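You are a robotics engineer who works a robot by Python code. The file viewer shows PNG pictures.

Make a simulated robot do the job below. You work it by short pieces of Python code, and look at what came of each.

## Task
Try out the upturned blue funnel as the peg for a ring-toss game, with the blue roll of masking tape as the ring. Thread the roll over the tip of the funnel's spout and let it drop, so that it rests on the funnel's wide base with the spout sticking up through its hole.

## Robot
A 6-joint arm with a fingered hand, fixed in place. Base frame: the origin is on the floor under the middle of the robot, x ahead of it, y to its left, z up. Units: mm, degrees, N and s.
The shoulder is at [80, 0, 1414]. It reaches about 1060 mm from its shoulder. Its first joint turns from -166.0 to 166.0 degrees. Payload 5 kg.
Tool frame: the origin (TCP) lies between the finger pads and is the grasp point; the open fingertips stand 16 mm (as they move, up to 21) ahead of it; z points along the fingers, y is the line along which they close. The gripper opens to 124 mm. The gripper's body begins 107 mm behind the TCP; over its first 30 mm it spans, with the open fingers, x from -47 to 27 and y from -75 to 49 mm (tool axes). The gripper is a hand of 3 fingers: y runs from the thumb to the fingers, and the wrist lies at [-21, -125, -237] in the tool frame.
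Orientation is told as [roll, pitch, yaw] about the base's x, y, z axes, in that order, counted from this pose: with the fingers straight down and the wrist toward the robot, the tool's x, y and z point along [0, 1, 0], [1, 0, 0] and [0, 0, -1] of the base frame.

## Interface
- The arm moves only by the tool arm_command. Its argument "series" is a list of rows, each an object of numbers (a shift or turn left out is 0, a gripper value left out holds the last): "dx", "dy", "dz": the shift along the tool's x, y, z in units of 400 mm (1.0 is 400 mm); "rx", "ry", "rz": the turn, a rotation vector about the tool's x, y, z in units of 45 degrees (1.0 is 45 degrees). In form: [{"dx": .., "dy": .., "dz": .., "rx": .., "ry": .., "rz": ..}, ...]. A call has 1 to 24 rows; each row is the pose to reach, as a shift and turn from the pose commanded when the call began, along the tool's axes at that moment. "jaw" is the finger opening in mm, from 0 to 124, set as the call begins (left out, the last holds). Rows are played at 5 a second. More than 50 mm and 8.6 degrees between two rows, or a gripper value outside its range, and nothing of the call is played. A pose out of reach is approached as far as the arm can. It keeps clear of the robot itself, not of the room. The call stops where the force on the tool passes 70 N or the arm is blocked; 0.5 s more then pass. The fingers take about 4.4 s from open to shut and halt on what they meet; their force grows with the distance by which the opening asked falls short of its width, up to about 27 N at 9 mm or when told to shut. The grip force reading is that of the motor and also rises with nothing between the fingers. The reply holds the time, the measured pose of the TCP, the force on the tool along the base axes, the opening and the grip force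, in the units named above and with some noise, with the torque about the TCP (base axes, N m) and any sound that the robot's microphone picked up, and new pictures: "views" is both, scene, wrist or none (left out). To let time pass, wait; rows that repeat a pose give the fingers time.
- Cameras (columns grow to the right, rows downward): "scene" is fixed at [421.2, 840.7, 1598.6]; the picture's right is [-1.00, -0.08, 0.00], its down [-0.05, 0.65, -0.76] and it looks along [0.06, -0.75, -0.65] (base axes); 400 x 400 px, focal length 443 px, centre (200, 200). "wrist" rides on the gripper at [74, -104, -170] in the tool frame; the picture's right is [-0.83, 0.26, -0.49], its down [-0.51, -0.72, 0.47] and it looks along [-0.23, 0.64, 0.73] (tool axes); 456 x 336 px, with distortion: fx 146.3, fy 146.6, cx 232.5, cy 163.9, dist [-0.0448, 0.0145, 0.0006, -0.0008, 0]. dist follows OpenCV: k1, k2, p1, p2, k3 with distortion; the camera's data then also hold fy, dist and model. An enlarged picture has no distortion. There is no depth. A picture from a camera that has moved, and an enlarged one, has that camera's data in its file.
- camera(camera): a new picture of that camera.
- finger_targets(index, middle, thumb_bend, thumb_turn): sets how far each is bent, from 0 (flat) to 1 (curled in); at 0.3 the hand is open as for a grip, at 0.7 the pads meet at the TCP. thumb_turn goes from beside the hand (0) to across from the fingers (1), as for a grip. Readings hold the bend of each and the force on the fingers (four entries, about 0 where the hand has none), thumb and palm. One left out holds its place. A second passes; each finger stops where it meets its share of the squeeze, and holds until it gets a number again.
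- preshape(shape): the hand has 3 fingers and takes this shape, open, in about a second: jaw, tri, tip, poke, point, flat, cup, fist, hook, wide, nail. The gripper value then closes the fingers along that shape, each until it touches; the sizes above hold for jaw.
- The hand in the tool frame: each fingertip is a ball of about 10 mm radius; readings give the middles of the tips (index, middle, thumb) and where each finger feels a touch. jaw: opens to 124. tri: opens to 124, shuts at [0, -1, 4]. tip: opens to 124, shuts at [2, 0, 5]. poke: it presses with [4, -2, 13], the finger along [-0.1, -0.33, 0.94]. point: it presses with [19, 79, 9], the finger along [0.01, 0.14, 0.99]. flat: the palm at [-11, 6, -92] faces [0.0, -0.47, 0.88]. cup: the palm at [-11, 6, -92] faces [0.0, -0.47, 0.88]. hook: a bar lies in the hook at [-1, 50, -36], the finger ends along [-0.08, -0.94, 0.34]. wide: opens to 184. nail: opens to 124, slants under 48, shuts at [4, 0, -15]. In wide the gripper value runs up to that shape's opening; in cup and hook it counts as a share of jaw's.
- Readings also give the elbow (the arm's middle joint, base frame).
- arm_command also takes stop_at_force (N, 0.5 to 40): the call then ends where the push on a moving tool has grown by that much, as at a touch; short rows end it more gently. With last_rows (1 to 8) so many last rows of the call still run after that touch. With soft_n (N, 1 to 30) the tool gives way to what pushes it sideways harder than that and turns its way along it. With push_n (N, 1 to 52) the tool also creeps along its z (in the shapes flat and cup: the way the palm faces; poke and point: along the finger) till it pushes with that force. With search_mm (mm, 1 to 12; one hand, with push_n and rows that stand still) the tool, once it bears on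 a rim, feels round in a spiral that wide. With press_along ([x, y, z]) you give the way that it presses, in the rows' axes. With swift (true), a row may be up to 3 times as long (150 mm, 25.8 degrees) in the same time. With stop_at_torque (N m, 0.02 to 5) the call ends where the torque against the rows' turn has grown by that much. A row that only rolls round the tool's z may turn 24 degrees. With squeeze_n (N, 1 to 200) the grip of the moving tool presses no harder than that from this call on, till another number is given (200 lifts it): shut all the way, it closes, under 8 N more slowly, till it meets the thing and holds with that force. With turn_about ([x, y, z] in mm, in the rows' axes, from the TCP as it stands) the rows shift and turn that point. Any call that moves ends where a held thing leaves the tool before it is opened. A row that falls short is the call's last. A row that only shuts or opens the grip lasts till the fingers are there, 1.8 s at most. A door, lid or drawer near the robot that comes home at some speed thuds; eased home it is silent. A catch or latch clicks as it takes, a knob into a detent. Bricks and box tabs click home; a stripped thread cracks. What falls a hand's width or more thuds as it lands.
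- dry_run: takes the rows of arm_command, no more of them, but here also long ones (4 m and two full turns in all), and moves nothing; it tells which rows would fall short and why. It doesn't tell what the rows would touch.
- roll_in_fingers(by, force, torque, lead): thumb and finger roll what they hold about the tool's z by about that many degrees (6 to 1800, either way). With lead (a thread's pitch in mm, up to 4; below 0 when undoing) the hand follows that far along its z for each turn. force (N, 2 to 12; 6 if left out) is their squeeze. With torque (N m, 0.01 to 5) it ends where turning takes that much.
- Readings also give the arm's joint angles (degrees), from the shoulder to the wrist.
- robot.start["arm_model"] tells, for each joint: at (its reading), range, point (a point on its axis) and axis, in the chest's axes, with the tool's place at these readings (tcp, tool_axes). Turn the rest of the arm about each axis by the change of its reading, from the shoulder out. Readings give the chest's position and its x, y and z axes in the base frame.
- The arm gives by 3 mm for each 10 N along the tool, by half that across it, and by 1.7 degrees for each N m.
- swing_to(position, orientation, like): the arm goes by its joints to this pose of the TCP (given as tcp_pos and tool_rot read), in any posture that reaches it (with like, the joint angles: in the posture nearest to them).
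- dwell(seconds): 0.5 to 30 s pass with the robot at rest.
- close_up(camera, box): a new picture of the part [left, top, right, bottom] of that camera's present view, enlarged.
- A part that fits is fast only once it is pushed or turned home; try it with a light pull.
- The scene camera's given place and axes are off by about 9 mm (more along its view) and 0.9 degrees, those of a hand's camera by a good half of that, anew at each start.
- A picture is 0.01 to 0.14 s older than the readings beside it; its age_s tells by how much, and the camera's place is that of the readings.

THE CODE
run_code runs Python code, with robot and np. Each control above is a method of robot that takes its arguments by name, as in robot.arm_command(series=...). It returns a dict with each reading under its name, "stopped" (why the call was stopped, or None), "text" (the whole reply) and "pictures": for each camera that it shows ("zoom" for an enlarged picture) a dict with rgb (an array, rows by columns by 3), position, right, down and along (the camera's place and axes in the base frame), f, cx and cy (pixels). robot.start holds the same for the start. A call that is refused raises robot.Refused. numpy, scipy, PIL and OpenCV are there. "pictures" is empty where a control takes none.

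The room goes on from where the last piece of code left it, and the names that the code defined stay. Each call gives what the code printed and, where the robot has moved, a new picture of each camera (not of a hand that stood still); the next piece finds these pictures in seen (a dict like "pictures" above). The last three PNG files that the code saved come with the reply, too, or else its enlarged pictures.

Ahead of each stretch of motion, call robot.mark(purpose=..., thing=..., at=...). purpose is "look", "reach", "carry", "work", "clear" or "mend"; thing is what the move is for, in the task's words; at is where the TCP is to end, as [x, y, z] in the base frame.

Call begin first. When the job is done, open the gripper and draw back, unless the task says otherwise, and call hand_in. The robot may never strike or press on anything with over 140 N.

Request:
begin()

```text
The code runs in /workdir/runs/start0.
t: 0.0
tcp_pos: [728.1, -161.9, 1175.7]
tool_rot: [-0.1, 0.0, -0.1]
force: [0.6, 0.1, 0.6]
ft_torque: [0.04, 0.0, -0.02]
grip_width: 123.6
finger_force: 0.1
shape: jaw
bend: [0.3, 0.3, 0.3, 0.97]
finger forces: [0.0, 0.1, 0.0, 0.0, 0.0, 0.0]
fingertips: [[9.2, 70.7, 4.0], [-15.8, 71.4, 5.1], [-0.1, -71.4, 2.1]]
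joint angles: [19.3, 42.5, 0.0, 102.5, 12.2, -109.2, -11.6]
elbow: [371.3, -102.9, 1137.1]
chest position: [0.2, 0.9, 1413.5]
chest axes: [[1.0, 0.0, 0.0], [0.0, 1.0, 0.0], [0.0, 0.0, 1.0]]
at 0 s; pictures: scene, wrist
```

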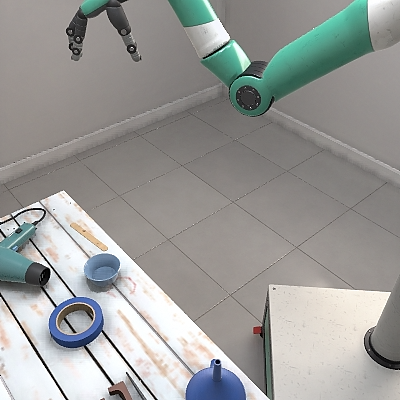

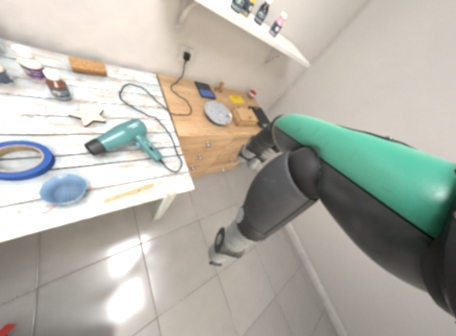

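```python
from PIL import Image
print(robot.start.keys())
print(robot.start['arm_model'])
for k,p in robot.start['pictures'].items():
    print(k,{a:b for a,b in p.items() if a!='rgb'})
z1=robot.close_up(camera='scene',box=[30,280,130,380])
z2=robot.close_up(camera='scene',box=[165,310,265,400])
z3=robot.close_up(camera='scene',box=[0,150,270,400])
for z in (z1,z2,z3):
    print({a:(b if a!='rgb' else b.shape) for a,b in z['pictures']['zoom'].items()})
```

```text
dict_keys(['stopped', 'text', 't', 'tcp_pos', 'tool_rot', 'force', 'ft_torque', 'grip_width', 'finger_force', 'shape', 'bend', 'finger forces', 'fingertips', 'joint angles', 'elbow', 'chest position', 'chest axes', 'pictures', 'arm_model'])
{'at': [19.33, 42.5, 0.0, 102.54, 12.17, -109.22, -11.6], 'range': [[-164.0, 164.0], [-66.0, 124.0], [0.0, 0.0], [2.0, 147.0], [-164.0, 164.0], [-115.0, 55.0], [-172.0, 172.0]], 'point': [[80.0, 0.0, 106.9], [80.0, 0.0, 0.2], [159.3, -27.8, -91.6], [372.1, -102.5, -279.0], [466.4, -135.5, -205.1], [601.7, -183.0, 0.0], [643.8, -183.0, -55.9]], 'axis': [[0.0, 0.0, -1.0], [-0.331, -0.9436, 0.0], [0.0, 0.0, 0.0], [-0.331, -0.9436, 0.0], [0.5406, -0.1896, 0.8196], [-0.1605, -0.9796, -0.1208], [0.6019, -0.0002, -0.7986]], 'slides': [False, False, False, False, False, False, False], 'tcp': [726.5, -161.7, -237.5], 'tool_axes': [[0.0, 1.0, -0.0002], [1.0, 0.0, 0.0001], [0.0001, -0.0002, -1.0]]}
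scene {'position': array([ 421.2,  840.7, 1598.6]), 'right': array([-0.9969, -0.0781,  0.    ]), 'down': array([-0.0511,  0.6524, -0.7562]), 'along': array([ 0.0591, -0.7538, -0.6544]), 'f': 443.2, 'cx': 200.0, 'cy': 200.0, 'age_s': 0.092}
wrist {'position': array([ 622.2,  -88.4, 1344.6]), 'right': array([ 0.2618, -0.8299,  0.4926]), 'down': array([-0.7216, -0.5073, -0.4713]), 'along': array([ 0.641 , -0.2321, -0.7316]), 'f': 146.3, 'cx': 232.5, 'cy': 163.9, 'fy': 146.6, 'dist': array([-0.0448,  0.0145,  0.0006, -0.0008,  0.    ]), 'model': 'radial', 'age_s': 0.106}
{'position': array([ 421.2,  840.7, 1598.6]), 'right': array([-0.9969, -0.0781,  0.    ]), 'down': array([-0.0511,  0.6524, -0.7562]), 'along': array([ 0.0591, -0.7538, -0.6544]), 'f': 1772.9, 'cx': 680.0, 'cy': -320.0, 'age_s': 0.092, 'rgb': (400, 400, 3)}
{'position': array([ 421.2,  840.7, 1598.6]), 'right': array([-0.9969, -0.0781,  0.    ]), 'down': array([-0.0511,  0.6524, -0.7562]), 'along': array([ 0.0591, -0.7538, -0.6544]), 'f': 1772.9, 'cx': 140.0, 'cy': -400.0, 'age_s': 0.092, 'rgb': (400, 400, 3)}
{'position': array([ 421.2,  840.7, 1598.6]), 'right': array([-0.9969, -0.0781,  0.    ]), 'down': array([-0.0511,  0.6524, -0.7562]), 'along': array([ 0.0591, -0.7538, -0.6544]), 'f': 656.6, 'cx': 296.3, 'cy': 103.7, 'age_s': 0.092, 'rgb': (400, 400, 3)}
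at 0 s; pictures: 002_zoom.png, 003_zoom.png, 004_zoom.png
```

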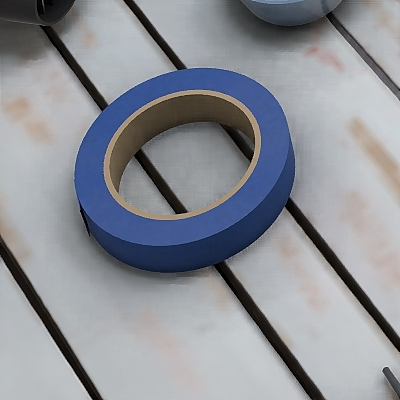

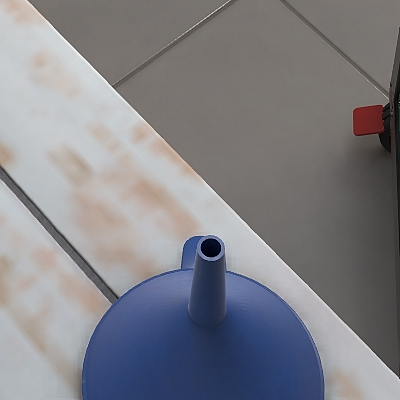

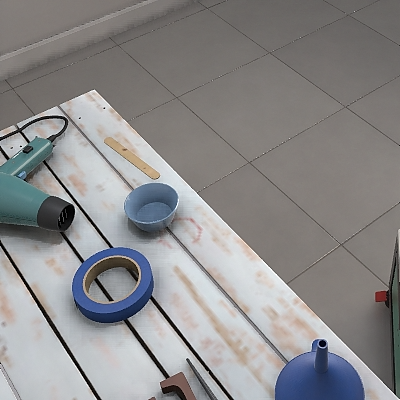

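```python
import cv2
S0=robot.start['pictures']['scene']; W0=robot.start['pictures']['wrist']
Z1=z1['pictures']['zoom'];Z2=z2['pictures']['zoom'];Z3=z3['pictures']['zoom']
w1=robot.close_up(camera='wrist',box=[0,110,120,220])['pictures']['zoom']
w2=robot.close_up(camera='wrist',box=[90,110,210,220])['pictures']['zoom']
for z in (w1,w2):
    print({a:(b if a!='rgb' else b.shape) for a,b in z.items()})
def save(p,name,s=2):
    im=Image.fromarray(p['rgb'] if isinstance(p,dict) else p); im=im.resize((im.width*s,im.height*s),Image.LANCZOS); im.save(name)
save(w1,'a.png');save(w2,'b.png');save(Z3,'c.png')
```

```text
{'position': array([ 622.2,  -88.4, 1344.6]), 'right': array([ 0.2618, -0.8299,  0.4926]), 'down': array([-0.7216, -0.5073, -0.4713]), 'along': array([ 0.641 , -0.2321, -0.7316]), 'f': 430.7, 'cx': 720.7, 'cy': 164.1, 'age_s': 0.106, 'rgb': (334, 456, 3)}
{'position': array([ 622.2,  -88.4, 1344.6]), 'right': array([ 0.2618, -0.8299,  0.4926]), 'down': array([-0.7216, -0.5073, -0.4713]), 'along': array([ 0.641 , -0.2321, -0.7316]), 'f': 431.4, 'cx': 477.7, 'cy': 163.8, 'age_s': 0.106, 'rgb': (334, 456, 3)}
at 0 s; pictures: a.png, b.png, c.png
```

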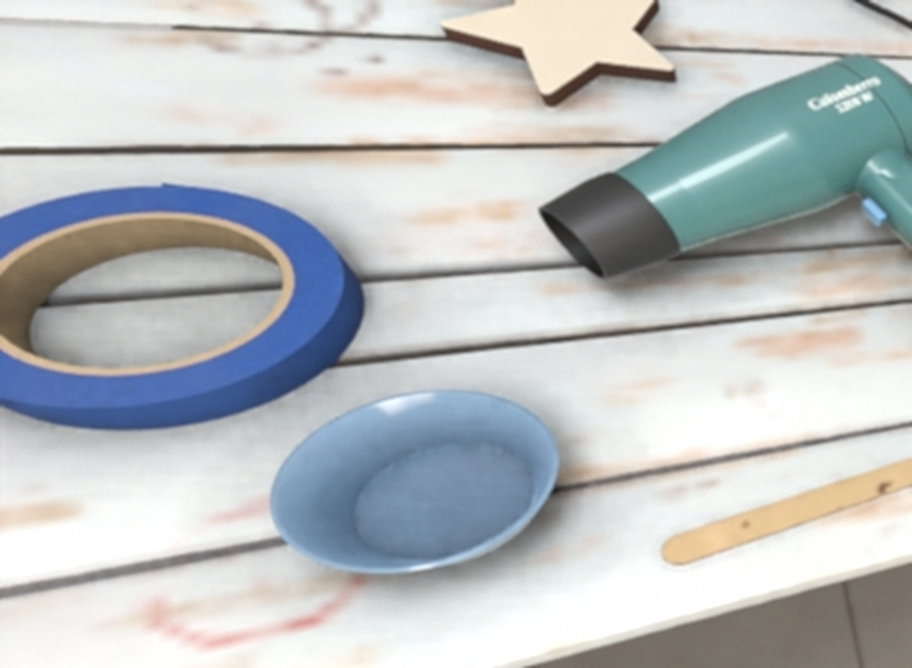

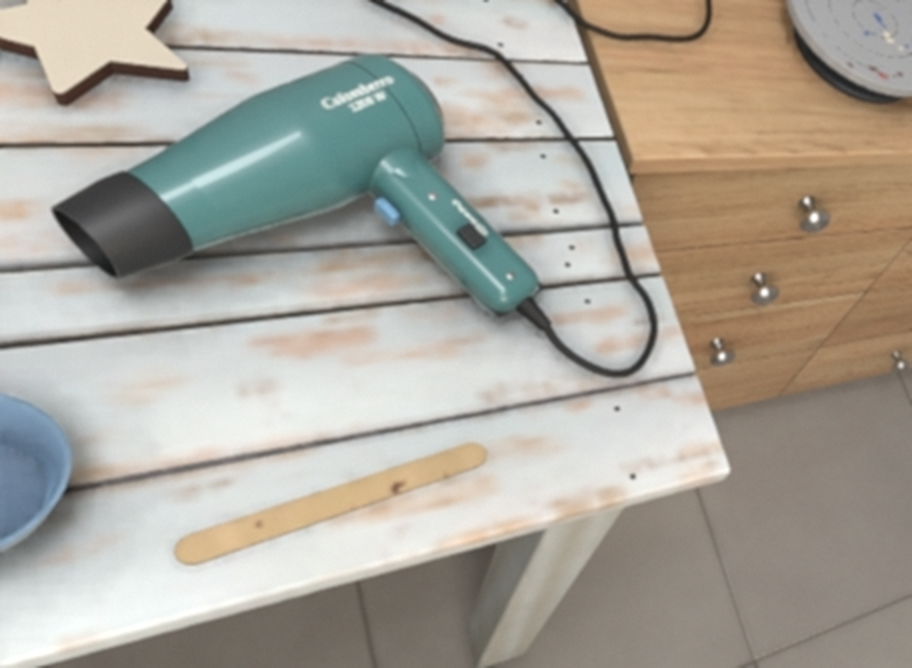

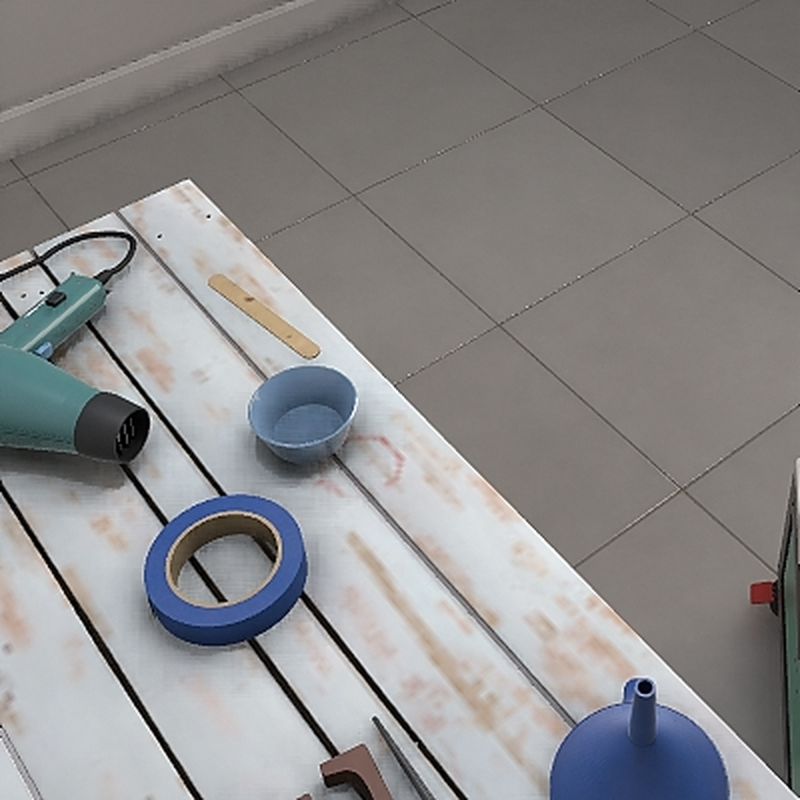

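```python
def ray(p,u,v):
    if 'dist' in p:
        K=np.array([[p['f'],0,p['cx']],[0,p['fy'],p['cy']],[0,0,1]])
        x,y=cv2.undistortPoints(np.array([[[u,v]]],float),K,np.array(p['dist']))[0,0]
    else:
        x=(u-p['cx'])/p['f'];y=(v-p['cy'])/p['f']
    d=p['right']*x+p['down']*y+p['along']
    return p['position'],d/np.linalg.norm(d)
def proj(p,X):
    X=np.atleast_2d(X)-p['position']
    c=np.stack([X@p['right'],X@p['down'],X@p['along']],1)
    if 'dist' in p:
        K=np.array([[p['f'],0,p['cx']],[0,p['fy'],p['cy']],[0,0,1]])
        return cv2.projectPoints(c,np.zeros(3),np.zeros(3),K,np.array(p['dist']))[0][:,0]
    return np.stack([c[:,0]/c[:,2]*p['f']+p['cx'],c[:,1]/c[:,2]*p['f']+p['cy']],1)
def tri(rs):
    A=np.zeros((3,3));b=np.zeros(3)
    for o,d in rs:
        M=np.eye(3)-np.outer(d,d);A+=M;b+=M@o
    X=np.linalg.solve(A,b)
    return X.round(1),[round(np.linalg.norm(np.cross(X-o,d)),1) for o,d in rs]
def onz(p,u,v,z):
    o,d=ray(p,u,v);return o+d*(z-o[2])/d[2]
for n,a,b in [('corner',(190,180),(729,469)),('nail1',(208,216),(632,476)),('nail2',(160,236),(617,408)),('knot',(250,299),(398,487)),('stickend',(316,355),(177,552)),('stickend2',(211,277),(486,453))]:
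    print(n,tri([ray(Z3,a[0]/2,a[1]/2),ray(w2,b[0]/2,b[1]/2)]))
print('roll',tri([ray(Z1,182,155),ray(w1,135/2,293/2)]))
print('bowl',tri([ray(Z3,302/2,407/2),ray(w1,415/2,482/2)]))
Z1=robot.close_up(camera='scene',box=[42,288,110,356])['pictures']['zoom']
Z2=robot.close_up(camera='scene',box=[181,332,249,400])['pictures']['zoom']
Z4=robot.close_up(camera='scene',box=[80,320,160,400])['pictures']['zoom']
save(Z1,'a.png');save(Z2,'b.png');save(Z4,'c.png')
```

```text
corner (array([ 909.9, -150.5,  747.6]), [np.float64(1.1), np.float64(1.1)])
nail1 (array([871.7, -93.3, 751. ]), [np.float64(0.3), np.float64(0.3)])
nail2 (array([909.5, -60.3, 752.2]), [np.float64(0.7), np.float64(0.7)])
knot (array([797.5,  20.6, 755.5]), [np.float64(0.1), np.float64(0.1)])
stickend (array([720.5,  85.5, 757.7]), [np.float64(0.2), np.float64(0.2)])
stickend2 (array([841.6,  -7.5, 752.6]), [np.float64(1.1), np.float64(1.1)])
roll (array([728.2, 312.7, 786.3]), [np.float64(1.4), np.float64(1.4)])
bowl (array([703.2, 173.9, 793.6]), [np.float64(2.4), np.float64(2.4)])
at 0 s; pictures: a.png, b.png, c.png
```

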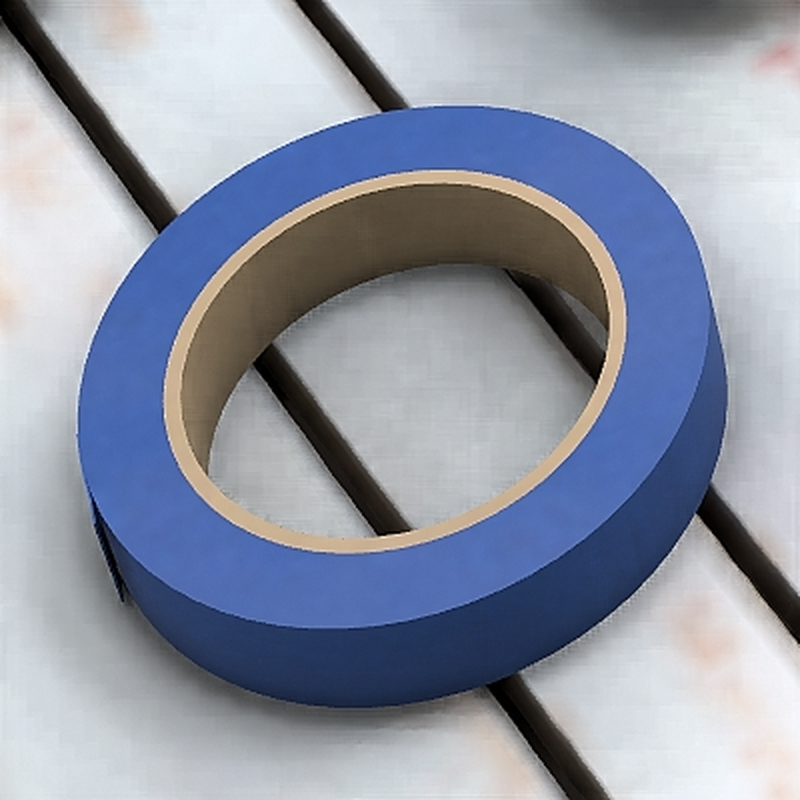

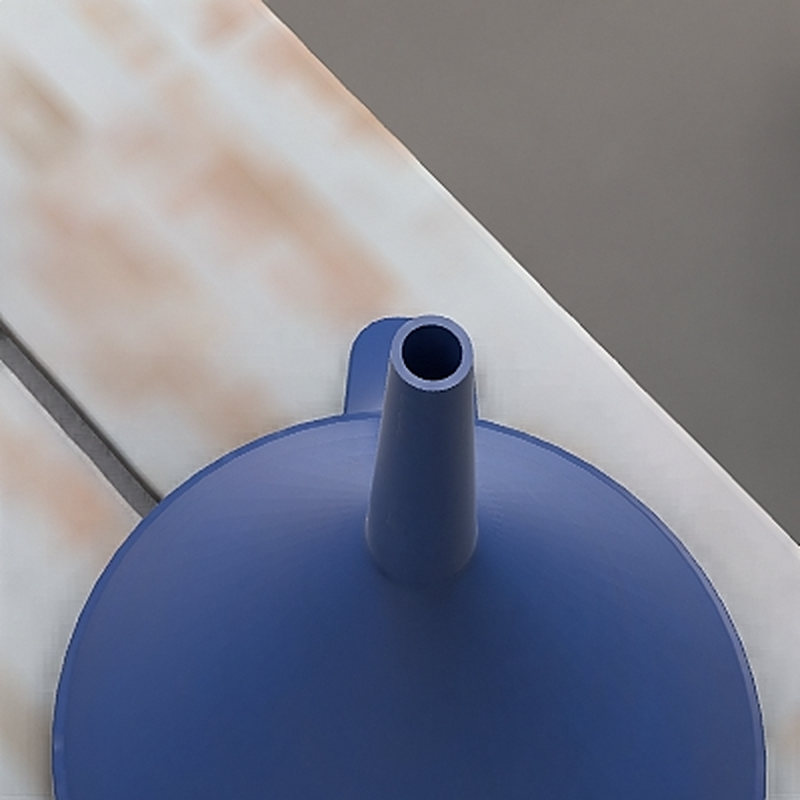

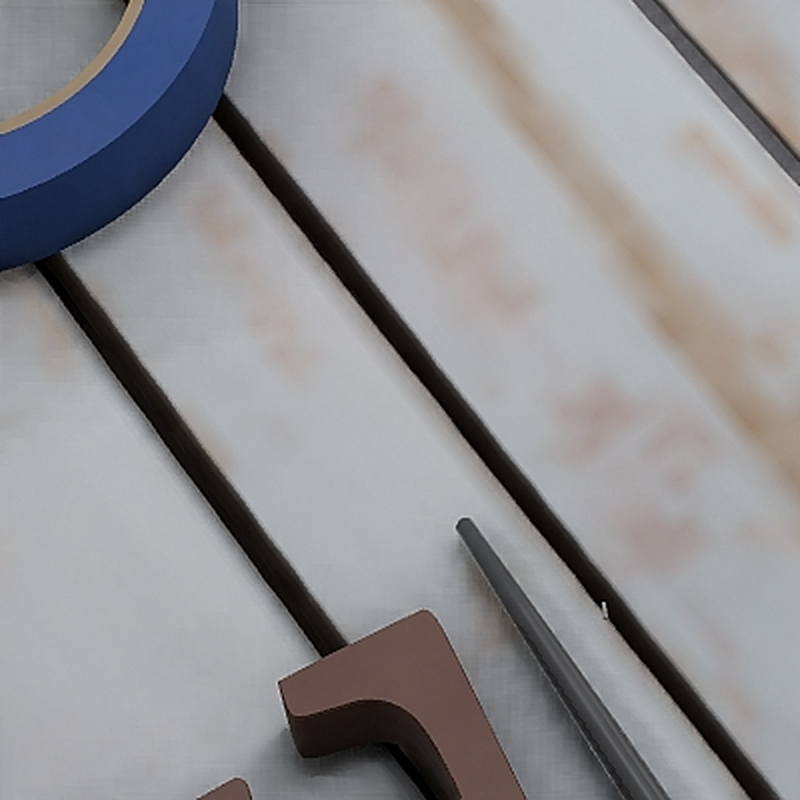

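```python
from scipy.optimize import least_squares
def circ(P):
    P=np.array(P)[:,:2]
    r=least_squares(lambda q:np.linalg.norm(P-q[:2],axis=1)-q[2],[*P.mean(0),50])
    return r.x.round(1),np.abs(r.fun).max().round(2)
top=[(78,420),(160,236),(300,140),(450,105),(600,140),(690,230),(710,310),(660,460),(500,595),(330,629),(200,603),(100,510)]
inner=[(181,400),(250,260),(440,183),(570,230),(609,320),(540,460),(350,538),(220,490)]
bot=[(130,605),(230,683),(360,708),(500,680),(620,605),(700,505),(727,400)]
for zt in (778,786):
    print(zt,circ([onz(Z1,u/2,v/2,zt) for u,v in top]),circ([onz(Z1,u/2,v/2,zt) for u,v in inner]))
    for h in (20,24,28): print('  ',h,circ([onz(Z1,u/2,v/2,zt-h) for u,v in bot]))
fb=[(53,760),(75,630),(160,502),(260,437),(345,414),(480,419),(600,466),(700,565),(755,680),(767,770)]
for zt in (755,762,770):
    c=circ([onz(Z2,u/2,v/2,zt) for u,v in fb]);print(zt,c)
for z in range(790,920,10):
    print(z,onz(Z2,432/2,352/2,z).round(1),onz(Z2,421/2,533/2,z).round(1))
```

```text
778 (array([732.6, 306.2,  56.4]), np.float64(0.56)) (array([732.8, 305.8,  38.2]), np.float64(0.36))
   20 (array([731.7, 308.6,  57.1]), np.float64(0.39))
   24 (array([733.1, 306.1,  57.3]), np.float64(0.4))
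   28 (array([734.6, 303.5,  57.6]), np.float64(0.4))
786 (array([729.5, 311.4,  55.9]), np.float64(0.55)) (array([729.8, 311. ,  37.8]), np.float64(0.35))
   20 (array([728.7, 313.7,  56.5]), np.float64(0.39))
   24 (array([730.2, 311.1,  56.8]), np.float64(0.39))
   28 (array([731.7, 308.6,  57.1]), np.float64(0.39))
755 (array([422.1, 439.8,  58.4]), np.float64(0.34))
762 (array([422.1, 443.1,  57.9]), np.float64(0.33))
770 (array([422.1, 446.9,  57.4]), np.float64(0.33))
790 [421.7 390.1 790. ] [422.  421.8 790. ]
800 [421.7 395.7 800. ] [422. 427. 800.]
810 [421.7 401.3 810. ] [422.  432.1 810. ]
820 [421.7 406.9 820. ] [421.9 437.3 820. ]
830 [421.7 412.4 830. ] [421.9 442.5 830. ]
840 [421.7 418.  840. ] [421.9 447.7 840. ]
850 [421.7 423.6 850. ] [421.9 452.9 850. ]
860 [421.7 429.1 860. ] [421.9 458.  860. ]
870 [421.7 434.7 870. ] [421.9 463.2 870. ]
880 [421.7 440.3 880. ] [421.9 468.4 880. ]
890 [421.6 445.9 890. ] [421.9 473.6 890. ]
900 [421.6 451.4 900. ] [421.9 478.8 900. ]
910 [421.6 457.  910. ] [421.9 483.9 910. ]
at 0 s; pictures: none, as the robot has not moved
```

```python
from scipy.spatial.transform import Rotation as Rot, Slerp
H=robot.close_up(camera='scene',box=[58,0,148,90])['pictures']['zoom']
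R0=np.array([[0,1,0],[1,0,0],[0,0,-1.]]).T
def Rof(rpy): return Rot.from_euler('xyz',rpy,degrees=True).as_matrix()@R0
st=robot.start
tips=np.array(st['tcp_pos'])+np.array(st['fingertips'])@Rof(st['tool_rot']).T
print(proj(H,tips)*2)
save(H,'a.png')
print('tab',onz(Z1,90/2,495/2,782),onz(Z1,105/2,520/2,782))
print('nozzle',tri([ray(Z3,133/2,432/2),ray(w1,573/2,243/2)]))
print('letter',onz(Z4,428/2,610/2,778),onz(Z4,463/2,520/2,762))
```

```text
[[141.51114571 485.39545064]
 [166.79226604 451.80422143]
 [673.85776183 481.56267653]]
tab [777.41960407 341.35695728 782.        ] [773.06322642 346.10860008 782.        ]
nozzle (array([828.7, 213.6, 799.4]), [np.float64(0.4), np.float64(0.4)])
letter [601.70220851 437.07406534 778.        ] [602.17038516 410.30097644 762.        ]
at 0 s; pictures: a.png
```

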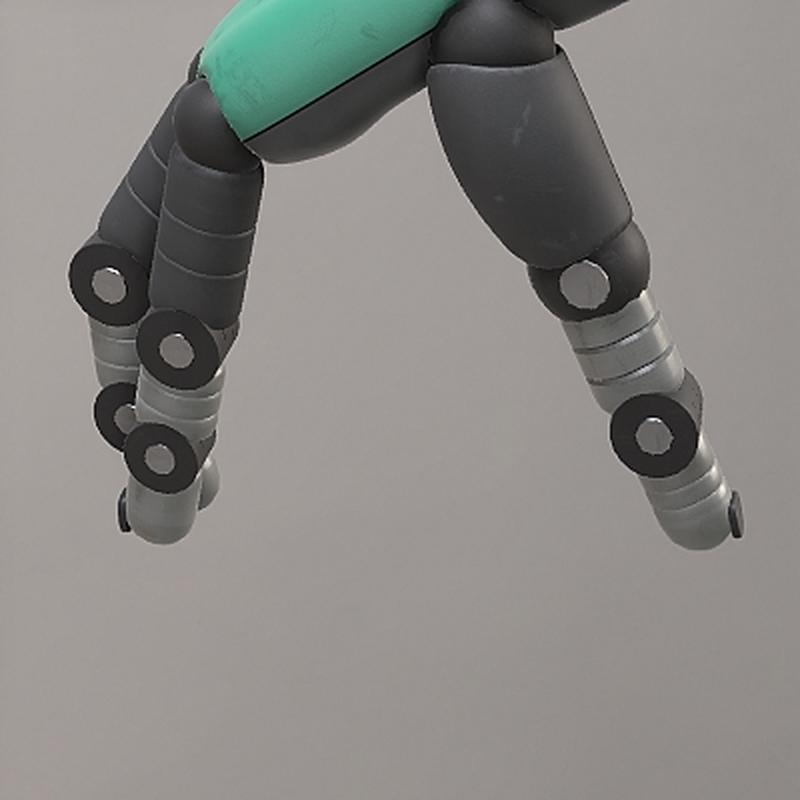

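```python
cmd={'p':np.array([728.,-162.,1176.]),'R':Rof([0,0,0])}
def rows_of(poses,c=None):
    c=c or cmd;out=[]
    for p,R in poses:
        d=c['R'].T@(np.array(p)-c['p'])/400
        r=Rot.from_matrix(c['R'].T@R).as_rotvec(degrees=True)/45
        out.append(dict(dx=float(d[0]),dy=float(d[1]),dz=float(d[2]),rx=float(r[0]),ry=float(r[1]),rz=float(r[2])))
    return out
def path(ctrl,rpy,n):
    P=np.array([cmd['p']]+[np.array(c,float) for c in ctrl]);t=np.linspace(0,1,400)
    Q=np.repeat(P[None],400,0)
    while Q.shape[1]>1: Q=Q[:,:-1]*(1-t)[:,None,None]+Q[:,1:]*t[:,None,None]
    Q=Q[:,0];s=np.r_[0,np.cumsum(np.linalg.norm(np.diff(Q,axis=0),axis=1))];s/=s[-1]
    u=(np.arange(n)+.5)/n;v=np.sin(np.minimum(1,np.minimum(u,1-u)/.3)*np.pi/2);f=np.cumsum(v)/v.sum();f=np.clip(f,0,1)
    sl=Slerp([0,1],Rot.from_matrix([cmd['R'],Rof(rpy)]))
    return [(np.array([np.interp(a,s,Q[:,k]) for k in range(3)]),sl(a).as_matrix()) for a in f]
def go(poses,**kw):
    r=robot.arm_command(series=rows_of(poses),**kw)
    if r['stopped'] is None: cmd['p'],cmd['R']=np.array(poses[-1][0]),poses[-1][1]
    else: cmd['p'],cmd['R']=np.array(r['tcp_pos']),Rof(r['tool_rot'])
    print(r['text']);return r
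P1=path([[730,250,1080],[733,307,880]],[0,0,20],17)
print(np.linalg.norm(np.diff([cmd['p']]+[p for p,_ in P1],axis=0),axis=1).round())
print(robot.dry_run(series=rows_of(P1))['text'])
print(robot.dry_run(series=rows_of([P1[-1],([733,307,778],Rof([0,0,20])),([733,307,940],Rof([0,0,20])),([422,443,940],Rof([0,0,45])),([422,443,815],Rof([0,0,45])),([422,443,1020],Rof([0,0,45]))]))['text'])
```

```text
[ 7. 19. 30. 38. 43. 43. 43. 43. 43. 43. 43. 43. 43. 38. 30. 19.  7.]
every row is in reach
fingertips at the last pose, as now bent (base frame): [[795.0, 340.0, 876.0], [805.0, 317.0, 875.0], [664.0, 283.0, 878.0]]
every row is in reach
fingertips at the last pose, as now bent (base frame): [[464.0, 500.0, 1016.0], [483.0, 483.0, 1015.0], [370.0, 392.0, 1018.0]]
at 0 s; pictures: scene, wrist
```

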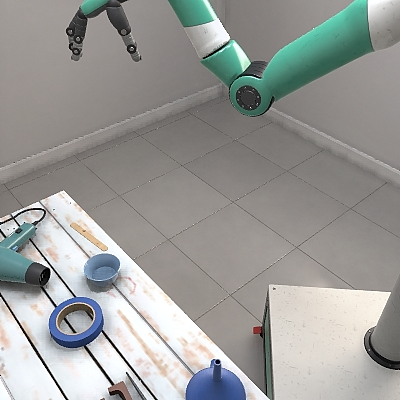

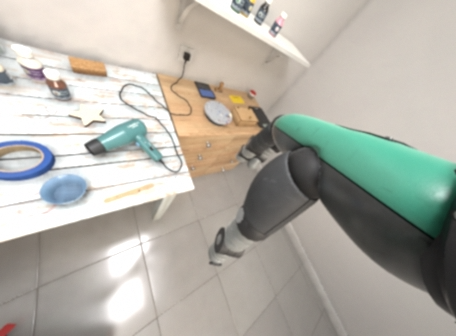

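```python
robot.mark(purpose='reach',thing='blue roll of masking tape',at=[733,307,780])
r=robot.preshape(shape='wide');print(r['text'])
r1=go(P1,jaw=145)
```

```text
t: 0.9
tcp_pos: [728.1, -161.9, 1175.8]
tool_rot: [-0.1, 0.0, -0.1]
force: [0.3, -0.2, 0.4]
ft_torque: [0.0, 0.03, 0.0]
grip_width: 181.5
finger_force: 0.0
shape: wide
bend: [0.15, 0.18, 0.0, 1.0]
finger forces: [0.0, 0.0, 0.0, 0.0, 0.0, 0.0]
fingertips: [[8.5, 100.7, -17.1], [-16.1, 97.8, -14.2], [1.2, -101.6, -18.0]]
joint angles: [19.3, 42.5, 0.0, 102.5, 12.2, -109.2, -11.6]
elbow: [370.9, -103.5, 1136.0]
chest position: [0.2, 0.9, 1413.5]
chest axes: [[1.0, 0.0, 0.0], [0.0, 1.0, 0.0], [0.0, 0.0, 1.0]]
t: 4.7
tcp_pos: [731.1, 307.1, 879.4]
tool_rot: [0.0, -0.2, 19.8]
force: [0.0, -0.2, -0.3]
ft_torque: [0.04, 0.0, 0.01]
grip_width: 142.7
finger_force: 0.0
shape: wide
bend: [0.26, 0.26, 0.07, 0.98]
finger forces: [0.0, 0.1, 0.0, 0.0, 0.1, 0.0]
fingertips: [[7.5, 82.2, -2.9], [-15.8, 81.8, -1.8], [0.1, -82.9, -2.5]]
joint angles: [-24.4, 27.6, 0.0, 76.8, -3.1, -67.4, 4.8]
elbow: [284.7, 90.7, 1063.3]
joints allow a turn about the tool's z of: [90.0, -80.0]
chest position: [0.3, 0.9, 1413.5]
chest axes: [[1.0, 0.0, 0.0], [0.0, 1.0, 0.0], [0.0, 0.0, 1.0]]
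at 5 s; pictures: scene, wrist
```

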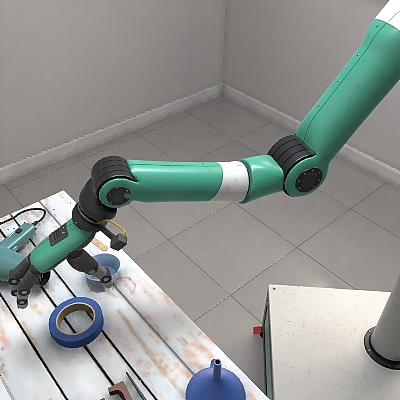

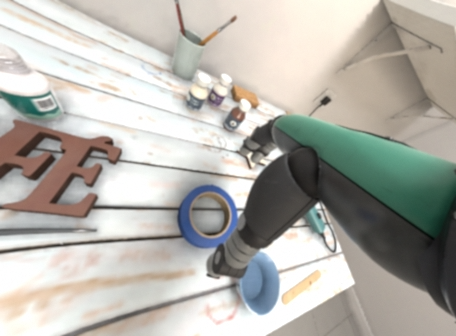

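```python
W1=seen['wrist'];S1=seen['scene']
w3=robot.close_up(camera='wrist',box=[140,175,280,285])['pictures']['zoom']
H2=robot.close_up(camera='scene',box=[0,235,120,355])['pictures']['zoom']
w4=robot.close_up(camera='wrist',box=[200,220,360,336])['pictures']['zoom']
save(w3,'a.png');save(H2,'b.png');save(w4,'c.png')
tips1=np.array(r1['tcp_pos'])+np.array(r1['fingertips'])@Rof(r1['tool_rot']).T
print(proj(H2,tips1)*2,proj(w3,tips1)*2,proj(w3,[731,309,782])*2)
print({a:(b if a!='rgb' else b.shape) for a,b in w3.items()})
```

```text
[[159.44559865 435.90750354]
 [163.76835669 375.90639886]
 [722.76271427 301.19333982]] [[ 662.45935247 -137.28663167]
 [ 721.92005227  -94.24628138]
 [ 499.86359693  505.17458711]] [[452.19481486 204.58898585]]
{'position': array([ 608.2,  341.8, 1050.1]), 'right': array([ 0.5262, -0.6912,  0.4953]), 'down': array([-0.5061, -0.7227, -0.4707]), 'along': array([ 0.6833, -0.003 , -0.7301]), 'f': 431.0, 'cx': 296.2, 'cy': -32.9, 'age_s': 0.102, 'rgb': (334, 456, 3)}
at 5 s; pictures: a.png, b.png, c.png
```

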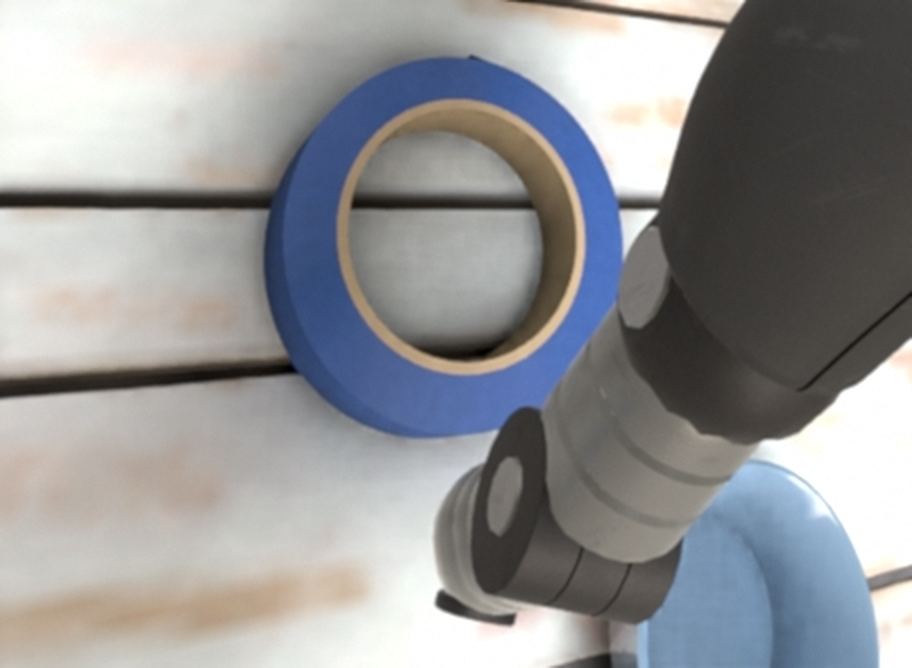

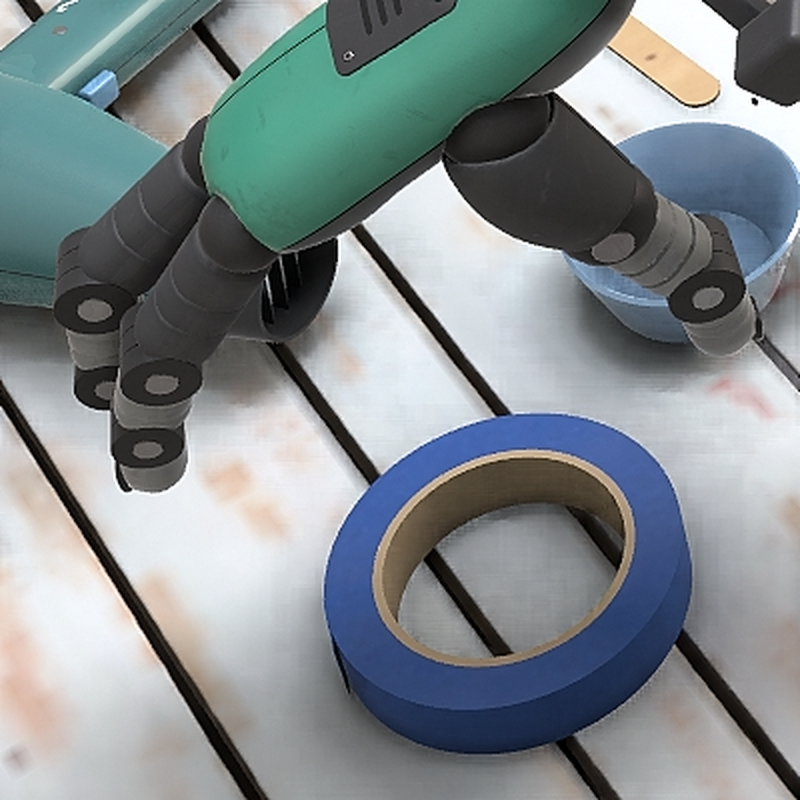

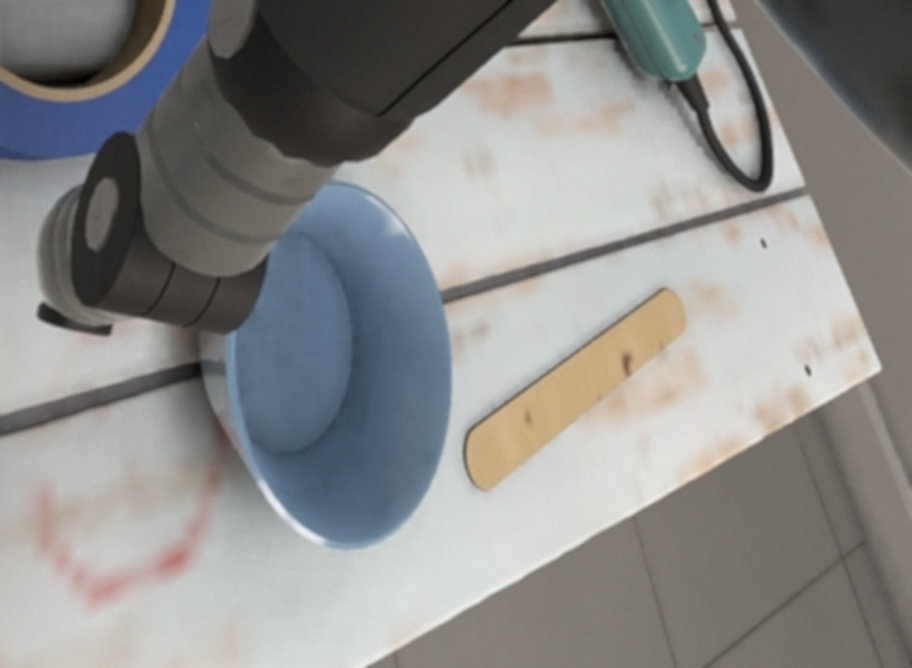

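```python
def corr(p,q):
    M=np.stack([p['right'],p['down'],p['along']],1)
    M2=M@Rot.from_rotvec(q[3:6],degrees=True).as_matrix()
    o=dict(p);o['position']=p['position']+M@q[:3];o['right'],o['down'],o['along']=M2.T
    return o
pts={'corner':[(Z3,'s',190,180),(w2,'w',729,469),(w4,'w',881,369)],
'nail1':[(Z3,'s',208,216),(w2,'w',632,476),(w4,'w',808,371)],
'nail2':[(Z3,'s',160,236),(w2,'w',617,408),(w4,'w',764,243)],
'knot':[(H2,'s',652,57),(w2,'w',398,487),(w4,'w',628,364)],
'knot2':[(w2,'w',259,524),(w4,'w',528,417)]}
init={'corner':(910,-150),'nail1':(872,-93),'nail2':(910,-60),'knot':(797,20),'knot2':(750,60)}
known=[(H,'s',tips[0],163,513),(H,'s',tips[2],699,516),(H2,'s',tips1[0],156,462),(H2,'s',tips1[2],720,326),(w3,'w',tips1[2],487,537)]
w3top=[(283,240),(305,150),(370,82),(455,57),(540,88),(600,165),(622,250),(570,365),(440,433),(350,385),(300,310)]
w3core=[(337,230),(365,148),(455,99),(540,135),(585,240),(560,325),(465,375),(375,332)]
w1core=[(150,212),(250,228),(296,280),(250,340),(100,377),(20,358),(30,242)]
w3in=[(349,230),(376,152),(455,110),(535,145),(575,240),(550,318),(465,362),(385,325)]
core=[(164,400),(240,248),(440,169),(580,217),(627,320),(555,468),(350,553),(210,500)]
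def res(x):
    qs,qw=x[:6],x[6:12];zt,cx,cy,ro,ri,rc,h=x[12:19]
    C=lambda p,k:corr(p,qs if k=='s' else qw)
    out=list(qs/np.array([5,5,9,.55,.55,.55]))+list(qw/np.array([3,3,4,.35,.35,.35]))
    for i,(n,obs) in enumerate(pts.items()):
        X=[x[19+2*i],x[20+2*i],zt+(1.6 if 'knot' in n else 0)]
        for p,k,u,v in obs: out+=list((proj(C(p,k),X)[0]*2-[u,v])/(2*p['f'])/(0.001 if k=='s' else 0.0025))
    for p,k,X,u,v in known: out+=list((proj(C(p,k),X)[0]*2-[u,v])/(2*p['f'])*np.linalg.norm(X-p['position'])/1.5)
    for p,k,L,r_,z in [(Z1,'s',top,ro,zt+h),(Z1,'s',inner,ri,zt+h),(Z1,'s',core,rc,zt+h),(Z1,'s',bot,ro,zt),(w3,'w',w3top,ro,zt+h),(w3,'w',w3core,rc,zt+h),(w3,'w',w3in,ri,zt+h),(w1,'w',w1core,rc,zt+h)]:
        c=C(p,k)
        for u,v in L: out.append((np.linalg.norm(onz(c,u/2,v/2,z)[:2]-[cx,cy])-r_)/(3 if p is w1 else 1))
    return np.array(out)
x0=np.r_[np.zeros(12),758,731,309,56,38,41,24,np.array(list(init.values())).ravel()]
sol=least_squares(res,x0);x=sol.x
sd=np.sqrt(np.diag(np.linalg.inv(sol.jac.T@sol.jac)))
np.set_printoptions(suppress=True,linewidth=150)
print(x[:19].round(2));print(sd[:19].round(2));print(sol.fun.round(1))
qs,qw=x[:6],x[6:12]
print(circ([onz(corr(Z2,qs),u/2,v/2,x[12]+2) for u,v in fb]))
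```

```text
[  4.11  10.1    8.91   1.18  -0.47  -0.56   2.03   1.9    9.63  -0.03  -0.45  -0.17 759.09 730.45 300.1   55.25  37.57  40.93  27.2 ]
[3.45 3.38 2.29 0.18 0.2  0.13 0.89 1.76 2.04 0.21 0.12 0.09 2.29 1.19 1.45 0.29 0.28 0.27 0.85]
[  0.8   2.    1.    2.1  -0.8  -1.    0.7   0.6   2.4  -0.1  -1.3  -0.5   3.7   2.9   1.4  -1.2   2.   -1.8   4.6   3.5   2.3  -1.    1.4  -2.1
   3.6   3.1   2.2  -0.8   1.3  -1.8 -20.2 -20.5  -9.    4.1  -8.5   6.2   1.7   0.2  -1.9   0.2   1.6   0.9   0.7   0.3  -1.5  -0.9   0.2   0.6
  -0.1  -0.9   0.9   1.1   1.1   1.4   0.5   0.3   0.5   0.4   1.4   0.6   0.7   0.7   0.7   0.7   0.9   0.4   0.   -0.6   0.2   0.4   0.3   0.8
   0.8   0.1  -0.1  -0.6  -0.2  -0.6   1.5  -0.4  -1.   -1.1  -1.3  -0.7  -0.1   0.7   0.4  -0.5   0.2  -0.6  -2.   -0.5  -4.    0.7  -0.5  -0.4
   0.2  -0.3  -0.2  -0.9  -0.4   0.2   0.4   0.2   0.1  -0.4  -0.6  -1.6  -0.8  -0.2   0.4   0.4   0.9  -0.3  -1.1  -1.2   0.3   0.7   1.6]
(array([422.7, 427. ,  57.6]), np.float64(0.35))
at 5 s; pictures: none, as the robot has not moved
```

```python
pts['knot'][0]=(Z3,'s',250,299);pts['knot2'].append((H2,'s',652,57))
sol=least_squares(res,x0,loss='soft_l1');x=sol.x
sd=np.sqrt(np.diag(np.linalg.inv(sol.jac.T@sol.jac)))
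print(x[:19].round(2));print(sd[:19].round(2));print(sol.fun.round(1))
qs,qw=x[:6],x[6:12]
print(circ([onz(corr(Z2,qs),u/2,v/2,x[12]+2) for u,v in fb]))
for z in range(810,900,10):
    print(z,onz(corr(Z2,qs),432/2,352/2,z).round(1),onz(corr(Z2,qs),421/2,533/2,z).round(1))
```

```text
[ -2.33   3.2    6.15   0.75  -0.07  -0.42   0.28  -0.96   5.2    0.35  -0.04  -0.44 765.3  730.45 302.85  55.58  37.57  40.94  25.1 ]
[4.16 4.29 2.59 0.23 0.24 0.15 1.03 2.05 2.54 0.26 0.13 0.1  2.78 1.44 1.75 0.34 0.29 0.29 0.9 ]
[-0.5  0.6  0.7  1.4 -0.1 -0.8  0.1 -0.3  1.3  1.  -0.1 -1.3 -0.3 -0.7 -0.7  0.1  0.1  0.   0.9 -0.   0.2  0.   0.1 -0.5 -0.  -0.1  0.1  0.2 -0.1
 -0.1 -0.1 -0.2  0.1  0.2 -0.2 -0.   0.2 -0.2 -0.2  0.2 -0.   0.1 -0.   0.4 -0.6 -0.2 -0.3 -0.1  1.   0.8  0.5  0.1  0.1  0.  -0.1  0.3 -0.2  0.1
  0.3  0.3  1.1  0.1  0.2  0.   0.3 -0.1  0.4  0.4  0.2 -0.4  0.2  0.2 -0.1  0.1  0.2  0.   0.1 -0.4 -0.2 -0.8  1.2  0.1 -0.   0.1 -0.2  0.1  0.
  0.3  0.1 -0.6  0.5  0.  -1.2 -0.  -4.1  0.1 -1.1 -0.9  0.  -0.3  0.3  0.   0.3  0.4  0.2 -0.1 -0.1 -0.4 -0.1 -0.7 -0.1 -0.1  0.2  0.1  0.3  0.
 -0.1 -0.1  0.4  0.1  0.3]
(array([423.8, 432.3,  57.5]), np.float64(0.38))
810 [423.9 388.6 810. ] [423.9 419.7 810. ]
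820 [423.9 394.4 820. ] [423.9 425.  820. ]
830 [423.8 400.1 830. ] [423.9 430.4 830. ]
840 [423.8 405.9 840. ] [423.9 435.7 840. ]
850 [423.8 411.6 850. ] [423.9 441.1 850. ]
860 [423.8 417.4 860. ] [423.9 446.5 860. ]
870 [423.8 423.1 870. ] [423.9 451.8 870. ]
880 [423.8 428.9 880. ] [423.9 457.2 880. ]
890 [423.8 434.6 890. ] [423.9 462.5 890. ]
at 5 s; pictures: none, as the robot has not moved
```

```python
robot.mark(purpose='reach',thing='blue roll of masking tape',at=[730.5,303,785])
r2=go(path([[732,303,830],[732,303,785.5]],[0,0,20],7),jaw=138)
w5=robot.close_up(camera='wrist',box=[170,115,350,290])['pictures']['zoom']
H3=robot.close_up(camera='scene',box=[25,270,130,375])['pictures']['zoom']
save(w5,'a.png');save(H3,'b.png')
tips2=np.array(r2['tcp_pos'])+np.array(r2['fingertips'])@Rof(r2['tool_rot']).T
print(tips2,proj(corr(H3,qs),tips2)*2,proj(corr(w5,qw),tips2)*2)
```

```text
t: 6.6
tcp_pos: [733.1, 304.9, 792.7]
tool_rot: [-0.2, -2.5, 19.8]
force: [-3.7, -1.0, 12.6]
ft_torque: [0.21, -1.13, -0.01]
grip_width: 138.1
finger_force: 0.1
shape: wide
bend: [0.28, 0.27, 0.18, 0.97]
finger forces: [0.1, 14.0, 0.0, 0.1, 0.0, 0.0]
fingertips: [[8.3, 78.6, -0.2], [-15.7, 79.8, -0.4], [-0.2, -79.2, -2.0]]
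touch: [-, [-14.1, 83.0, 10.0], -]
joint angles: [-24.2, 25.8, 0.0, 65.2, -3.9, -51.7, 5.7]
elbow: [280.4, 88.5, 1056.3]
joints allow a turn about the tool's z of: [70.0, -60.0]
chest position: [-0.3, -0.6, 1413.9]
chest axes: [[1.0, 0.0, 0.0006], [0.0, 1.0, 0.0002], [-0.0006, -0.0002, 1.0]]
[[804.16407823 339.30685228 796.29934744]
 [813.40983833 317.12841395 796.63519503]
 [658.63644039 277.88632342 791.24412626]] [[ 76.51442024 448.13363414]
 [ 73.13847673 375.65528214]
 [659.98714305 310.06530147]] [[389.04473357 149.84623646]
 [430.77683452 174.88775692]
 [291.06833966 548.38221757]]
at 7 s; pictures: scene, wrist, a.png, b.png
```

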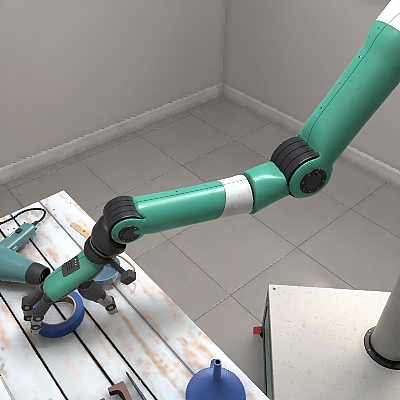

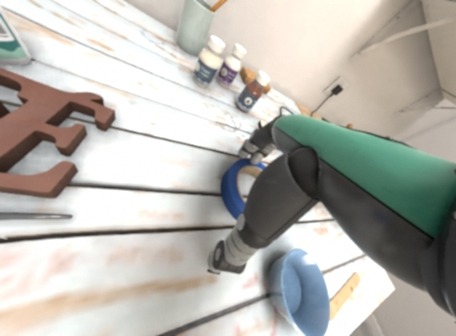

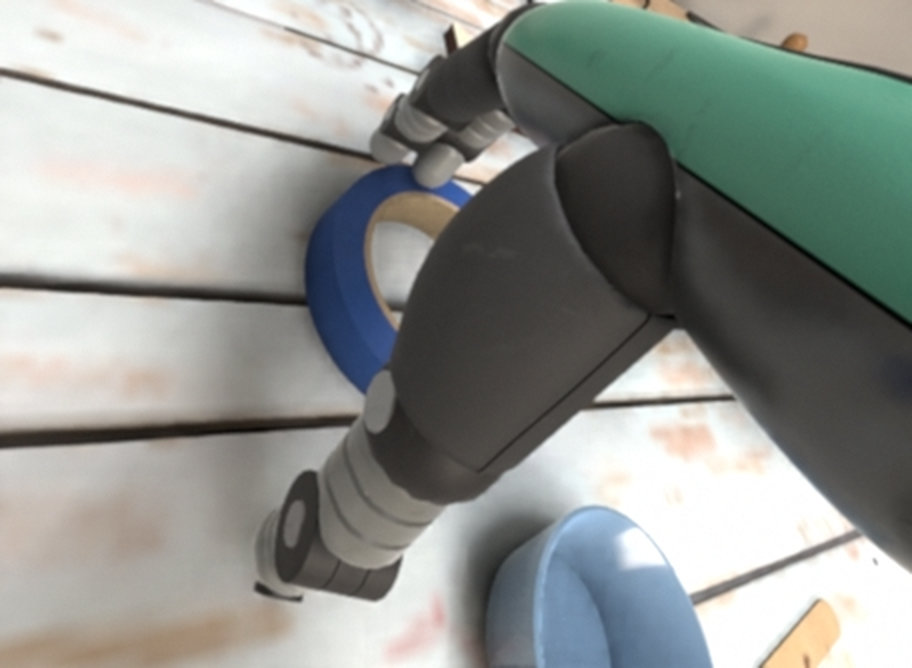

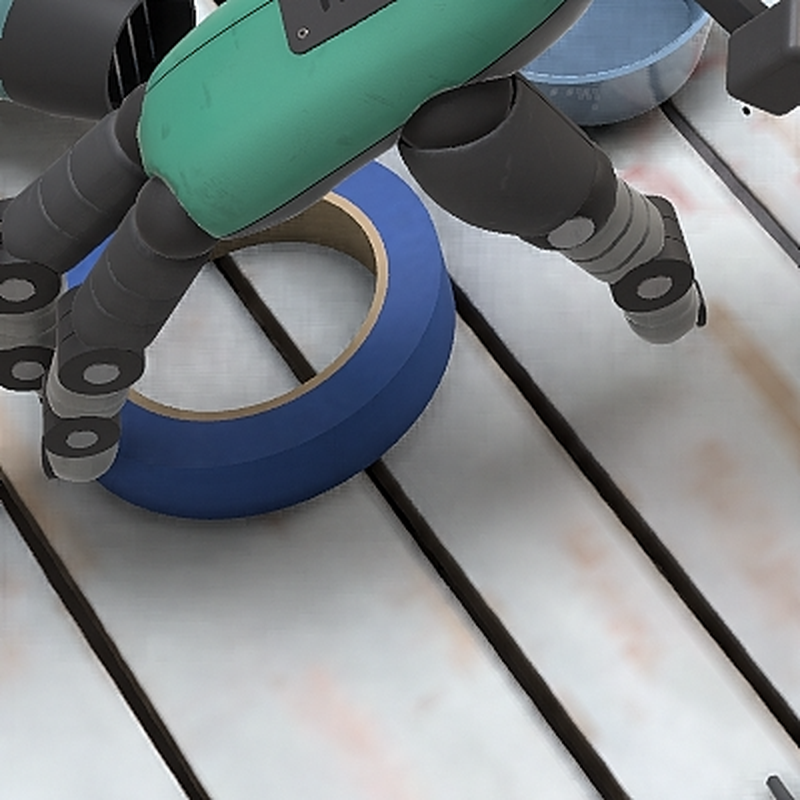

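```python
Rm=Rof(r2['tool_rot']);touch=np.array(r2['tcp_pos'])+Rm@np.array([-14.1,83,10]);print('touch',touch)
c3=corr(H3,qs)
core3=[(335,192),(372,225),(389,275),(370,335),(320,386),(260,413),(205,420),(135,403)]
top3=[(380,162),(420,200),(441,260),(425,335),(370,402),(280,452),(180,468)]
bot3=[(456,315),(440,385),(380,458),(300,503),(210,520),(140,505),(100,480)]
for zt in (787,790.4):
    print(zt,circ([onz(c3,u/2,v/2,zt) for u,v in core3]),circ([onz(c3,u/2,v/2,zt) for u,v in top3]),circ([onz(c3,u/2,v/2,zt-24.5) for u,v in bot3]))
    c5=corr(w5,qw)
    print('  w',circ([onz(c5,u/2,v/2,zt) for u,v in [(457,208),(420,191),(385,202),(365,245),(372,290),(396,332)]]))
A=robot.close_up(camera='scene',box=[0,150,270,400])['pictures']['zoom']
B=robot.close_up(camera='scene',box=[0,250,120,370])['pictures']['zoom']
save(A,'a.png');save(B,'b.png')
print('nozzle',tri([ray(corr(Z3,qs),133/2,432/2),ray(corr(w1,qw),573/2,243/2)]))
```

```text
touch [816.31516021 319.83633429 786.37915914]
787 (array([779.7, 281.2,  41. ]), np.float64(0.54)) (array([779.9, 281.1,  56.1]), np.float64(0.35)) (array([779. , 281.8,  55.4]), np.float64(0.31))
  w (array([783.1, 281.7,  42.4]), np.float64(0.87))
790.4 (array([778.2, 283.5,  40.9]), np.float64(0.54)) (array([778.4, 283.5,  55.9]), np.float64(0.35)) (array([777.5, 284.1,  55.2]), np.float64(0.31))
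  w (array([779.5, 282.9,  41.5]), np.float64(0.85))
nozzle (array([828.4, 207.6, 805.8]), [np.float64(0.1), np.float64(0.1)])
at 7 s; pictures: a.png, b.png
```

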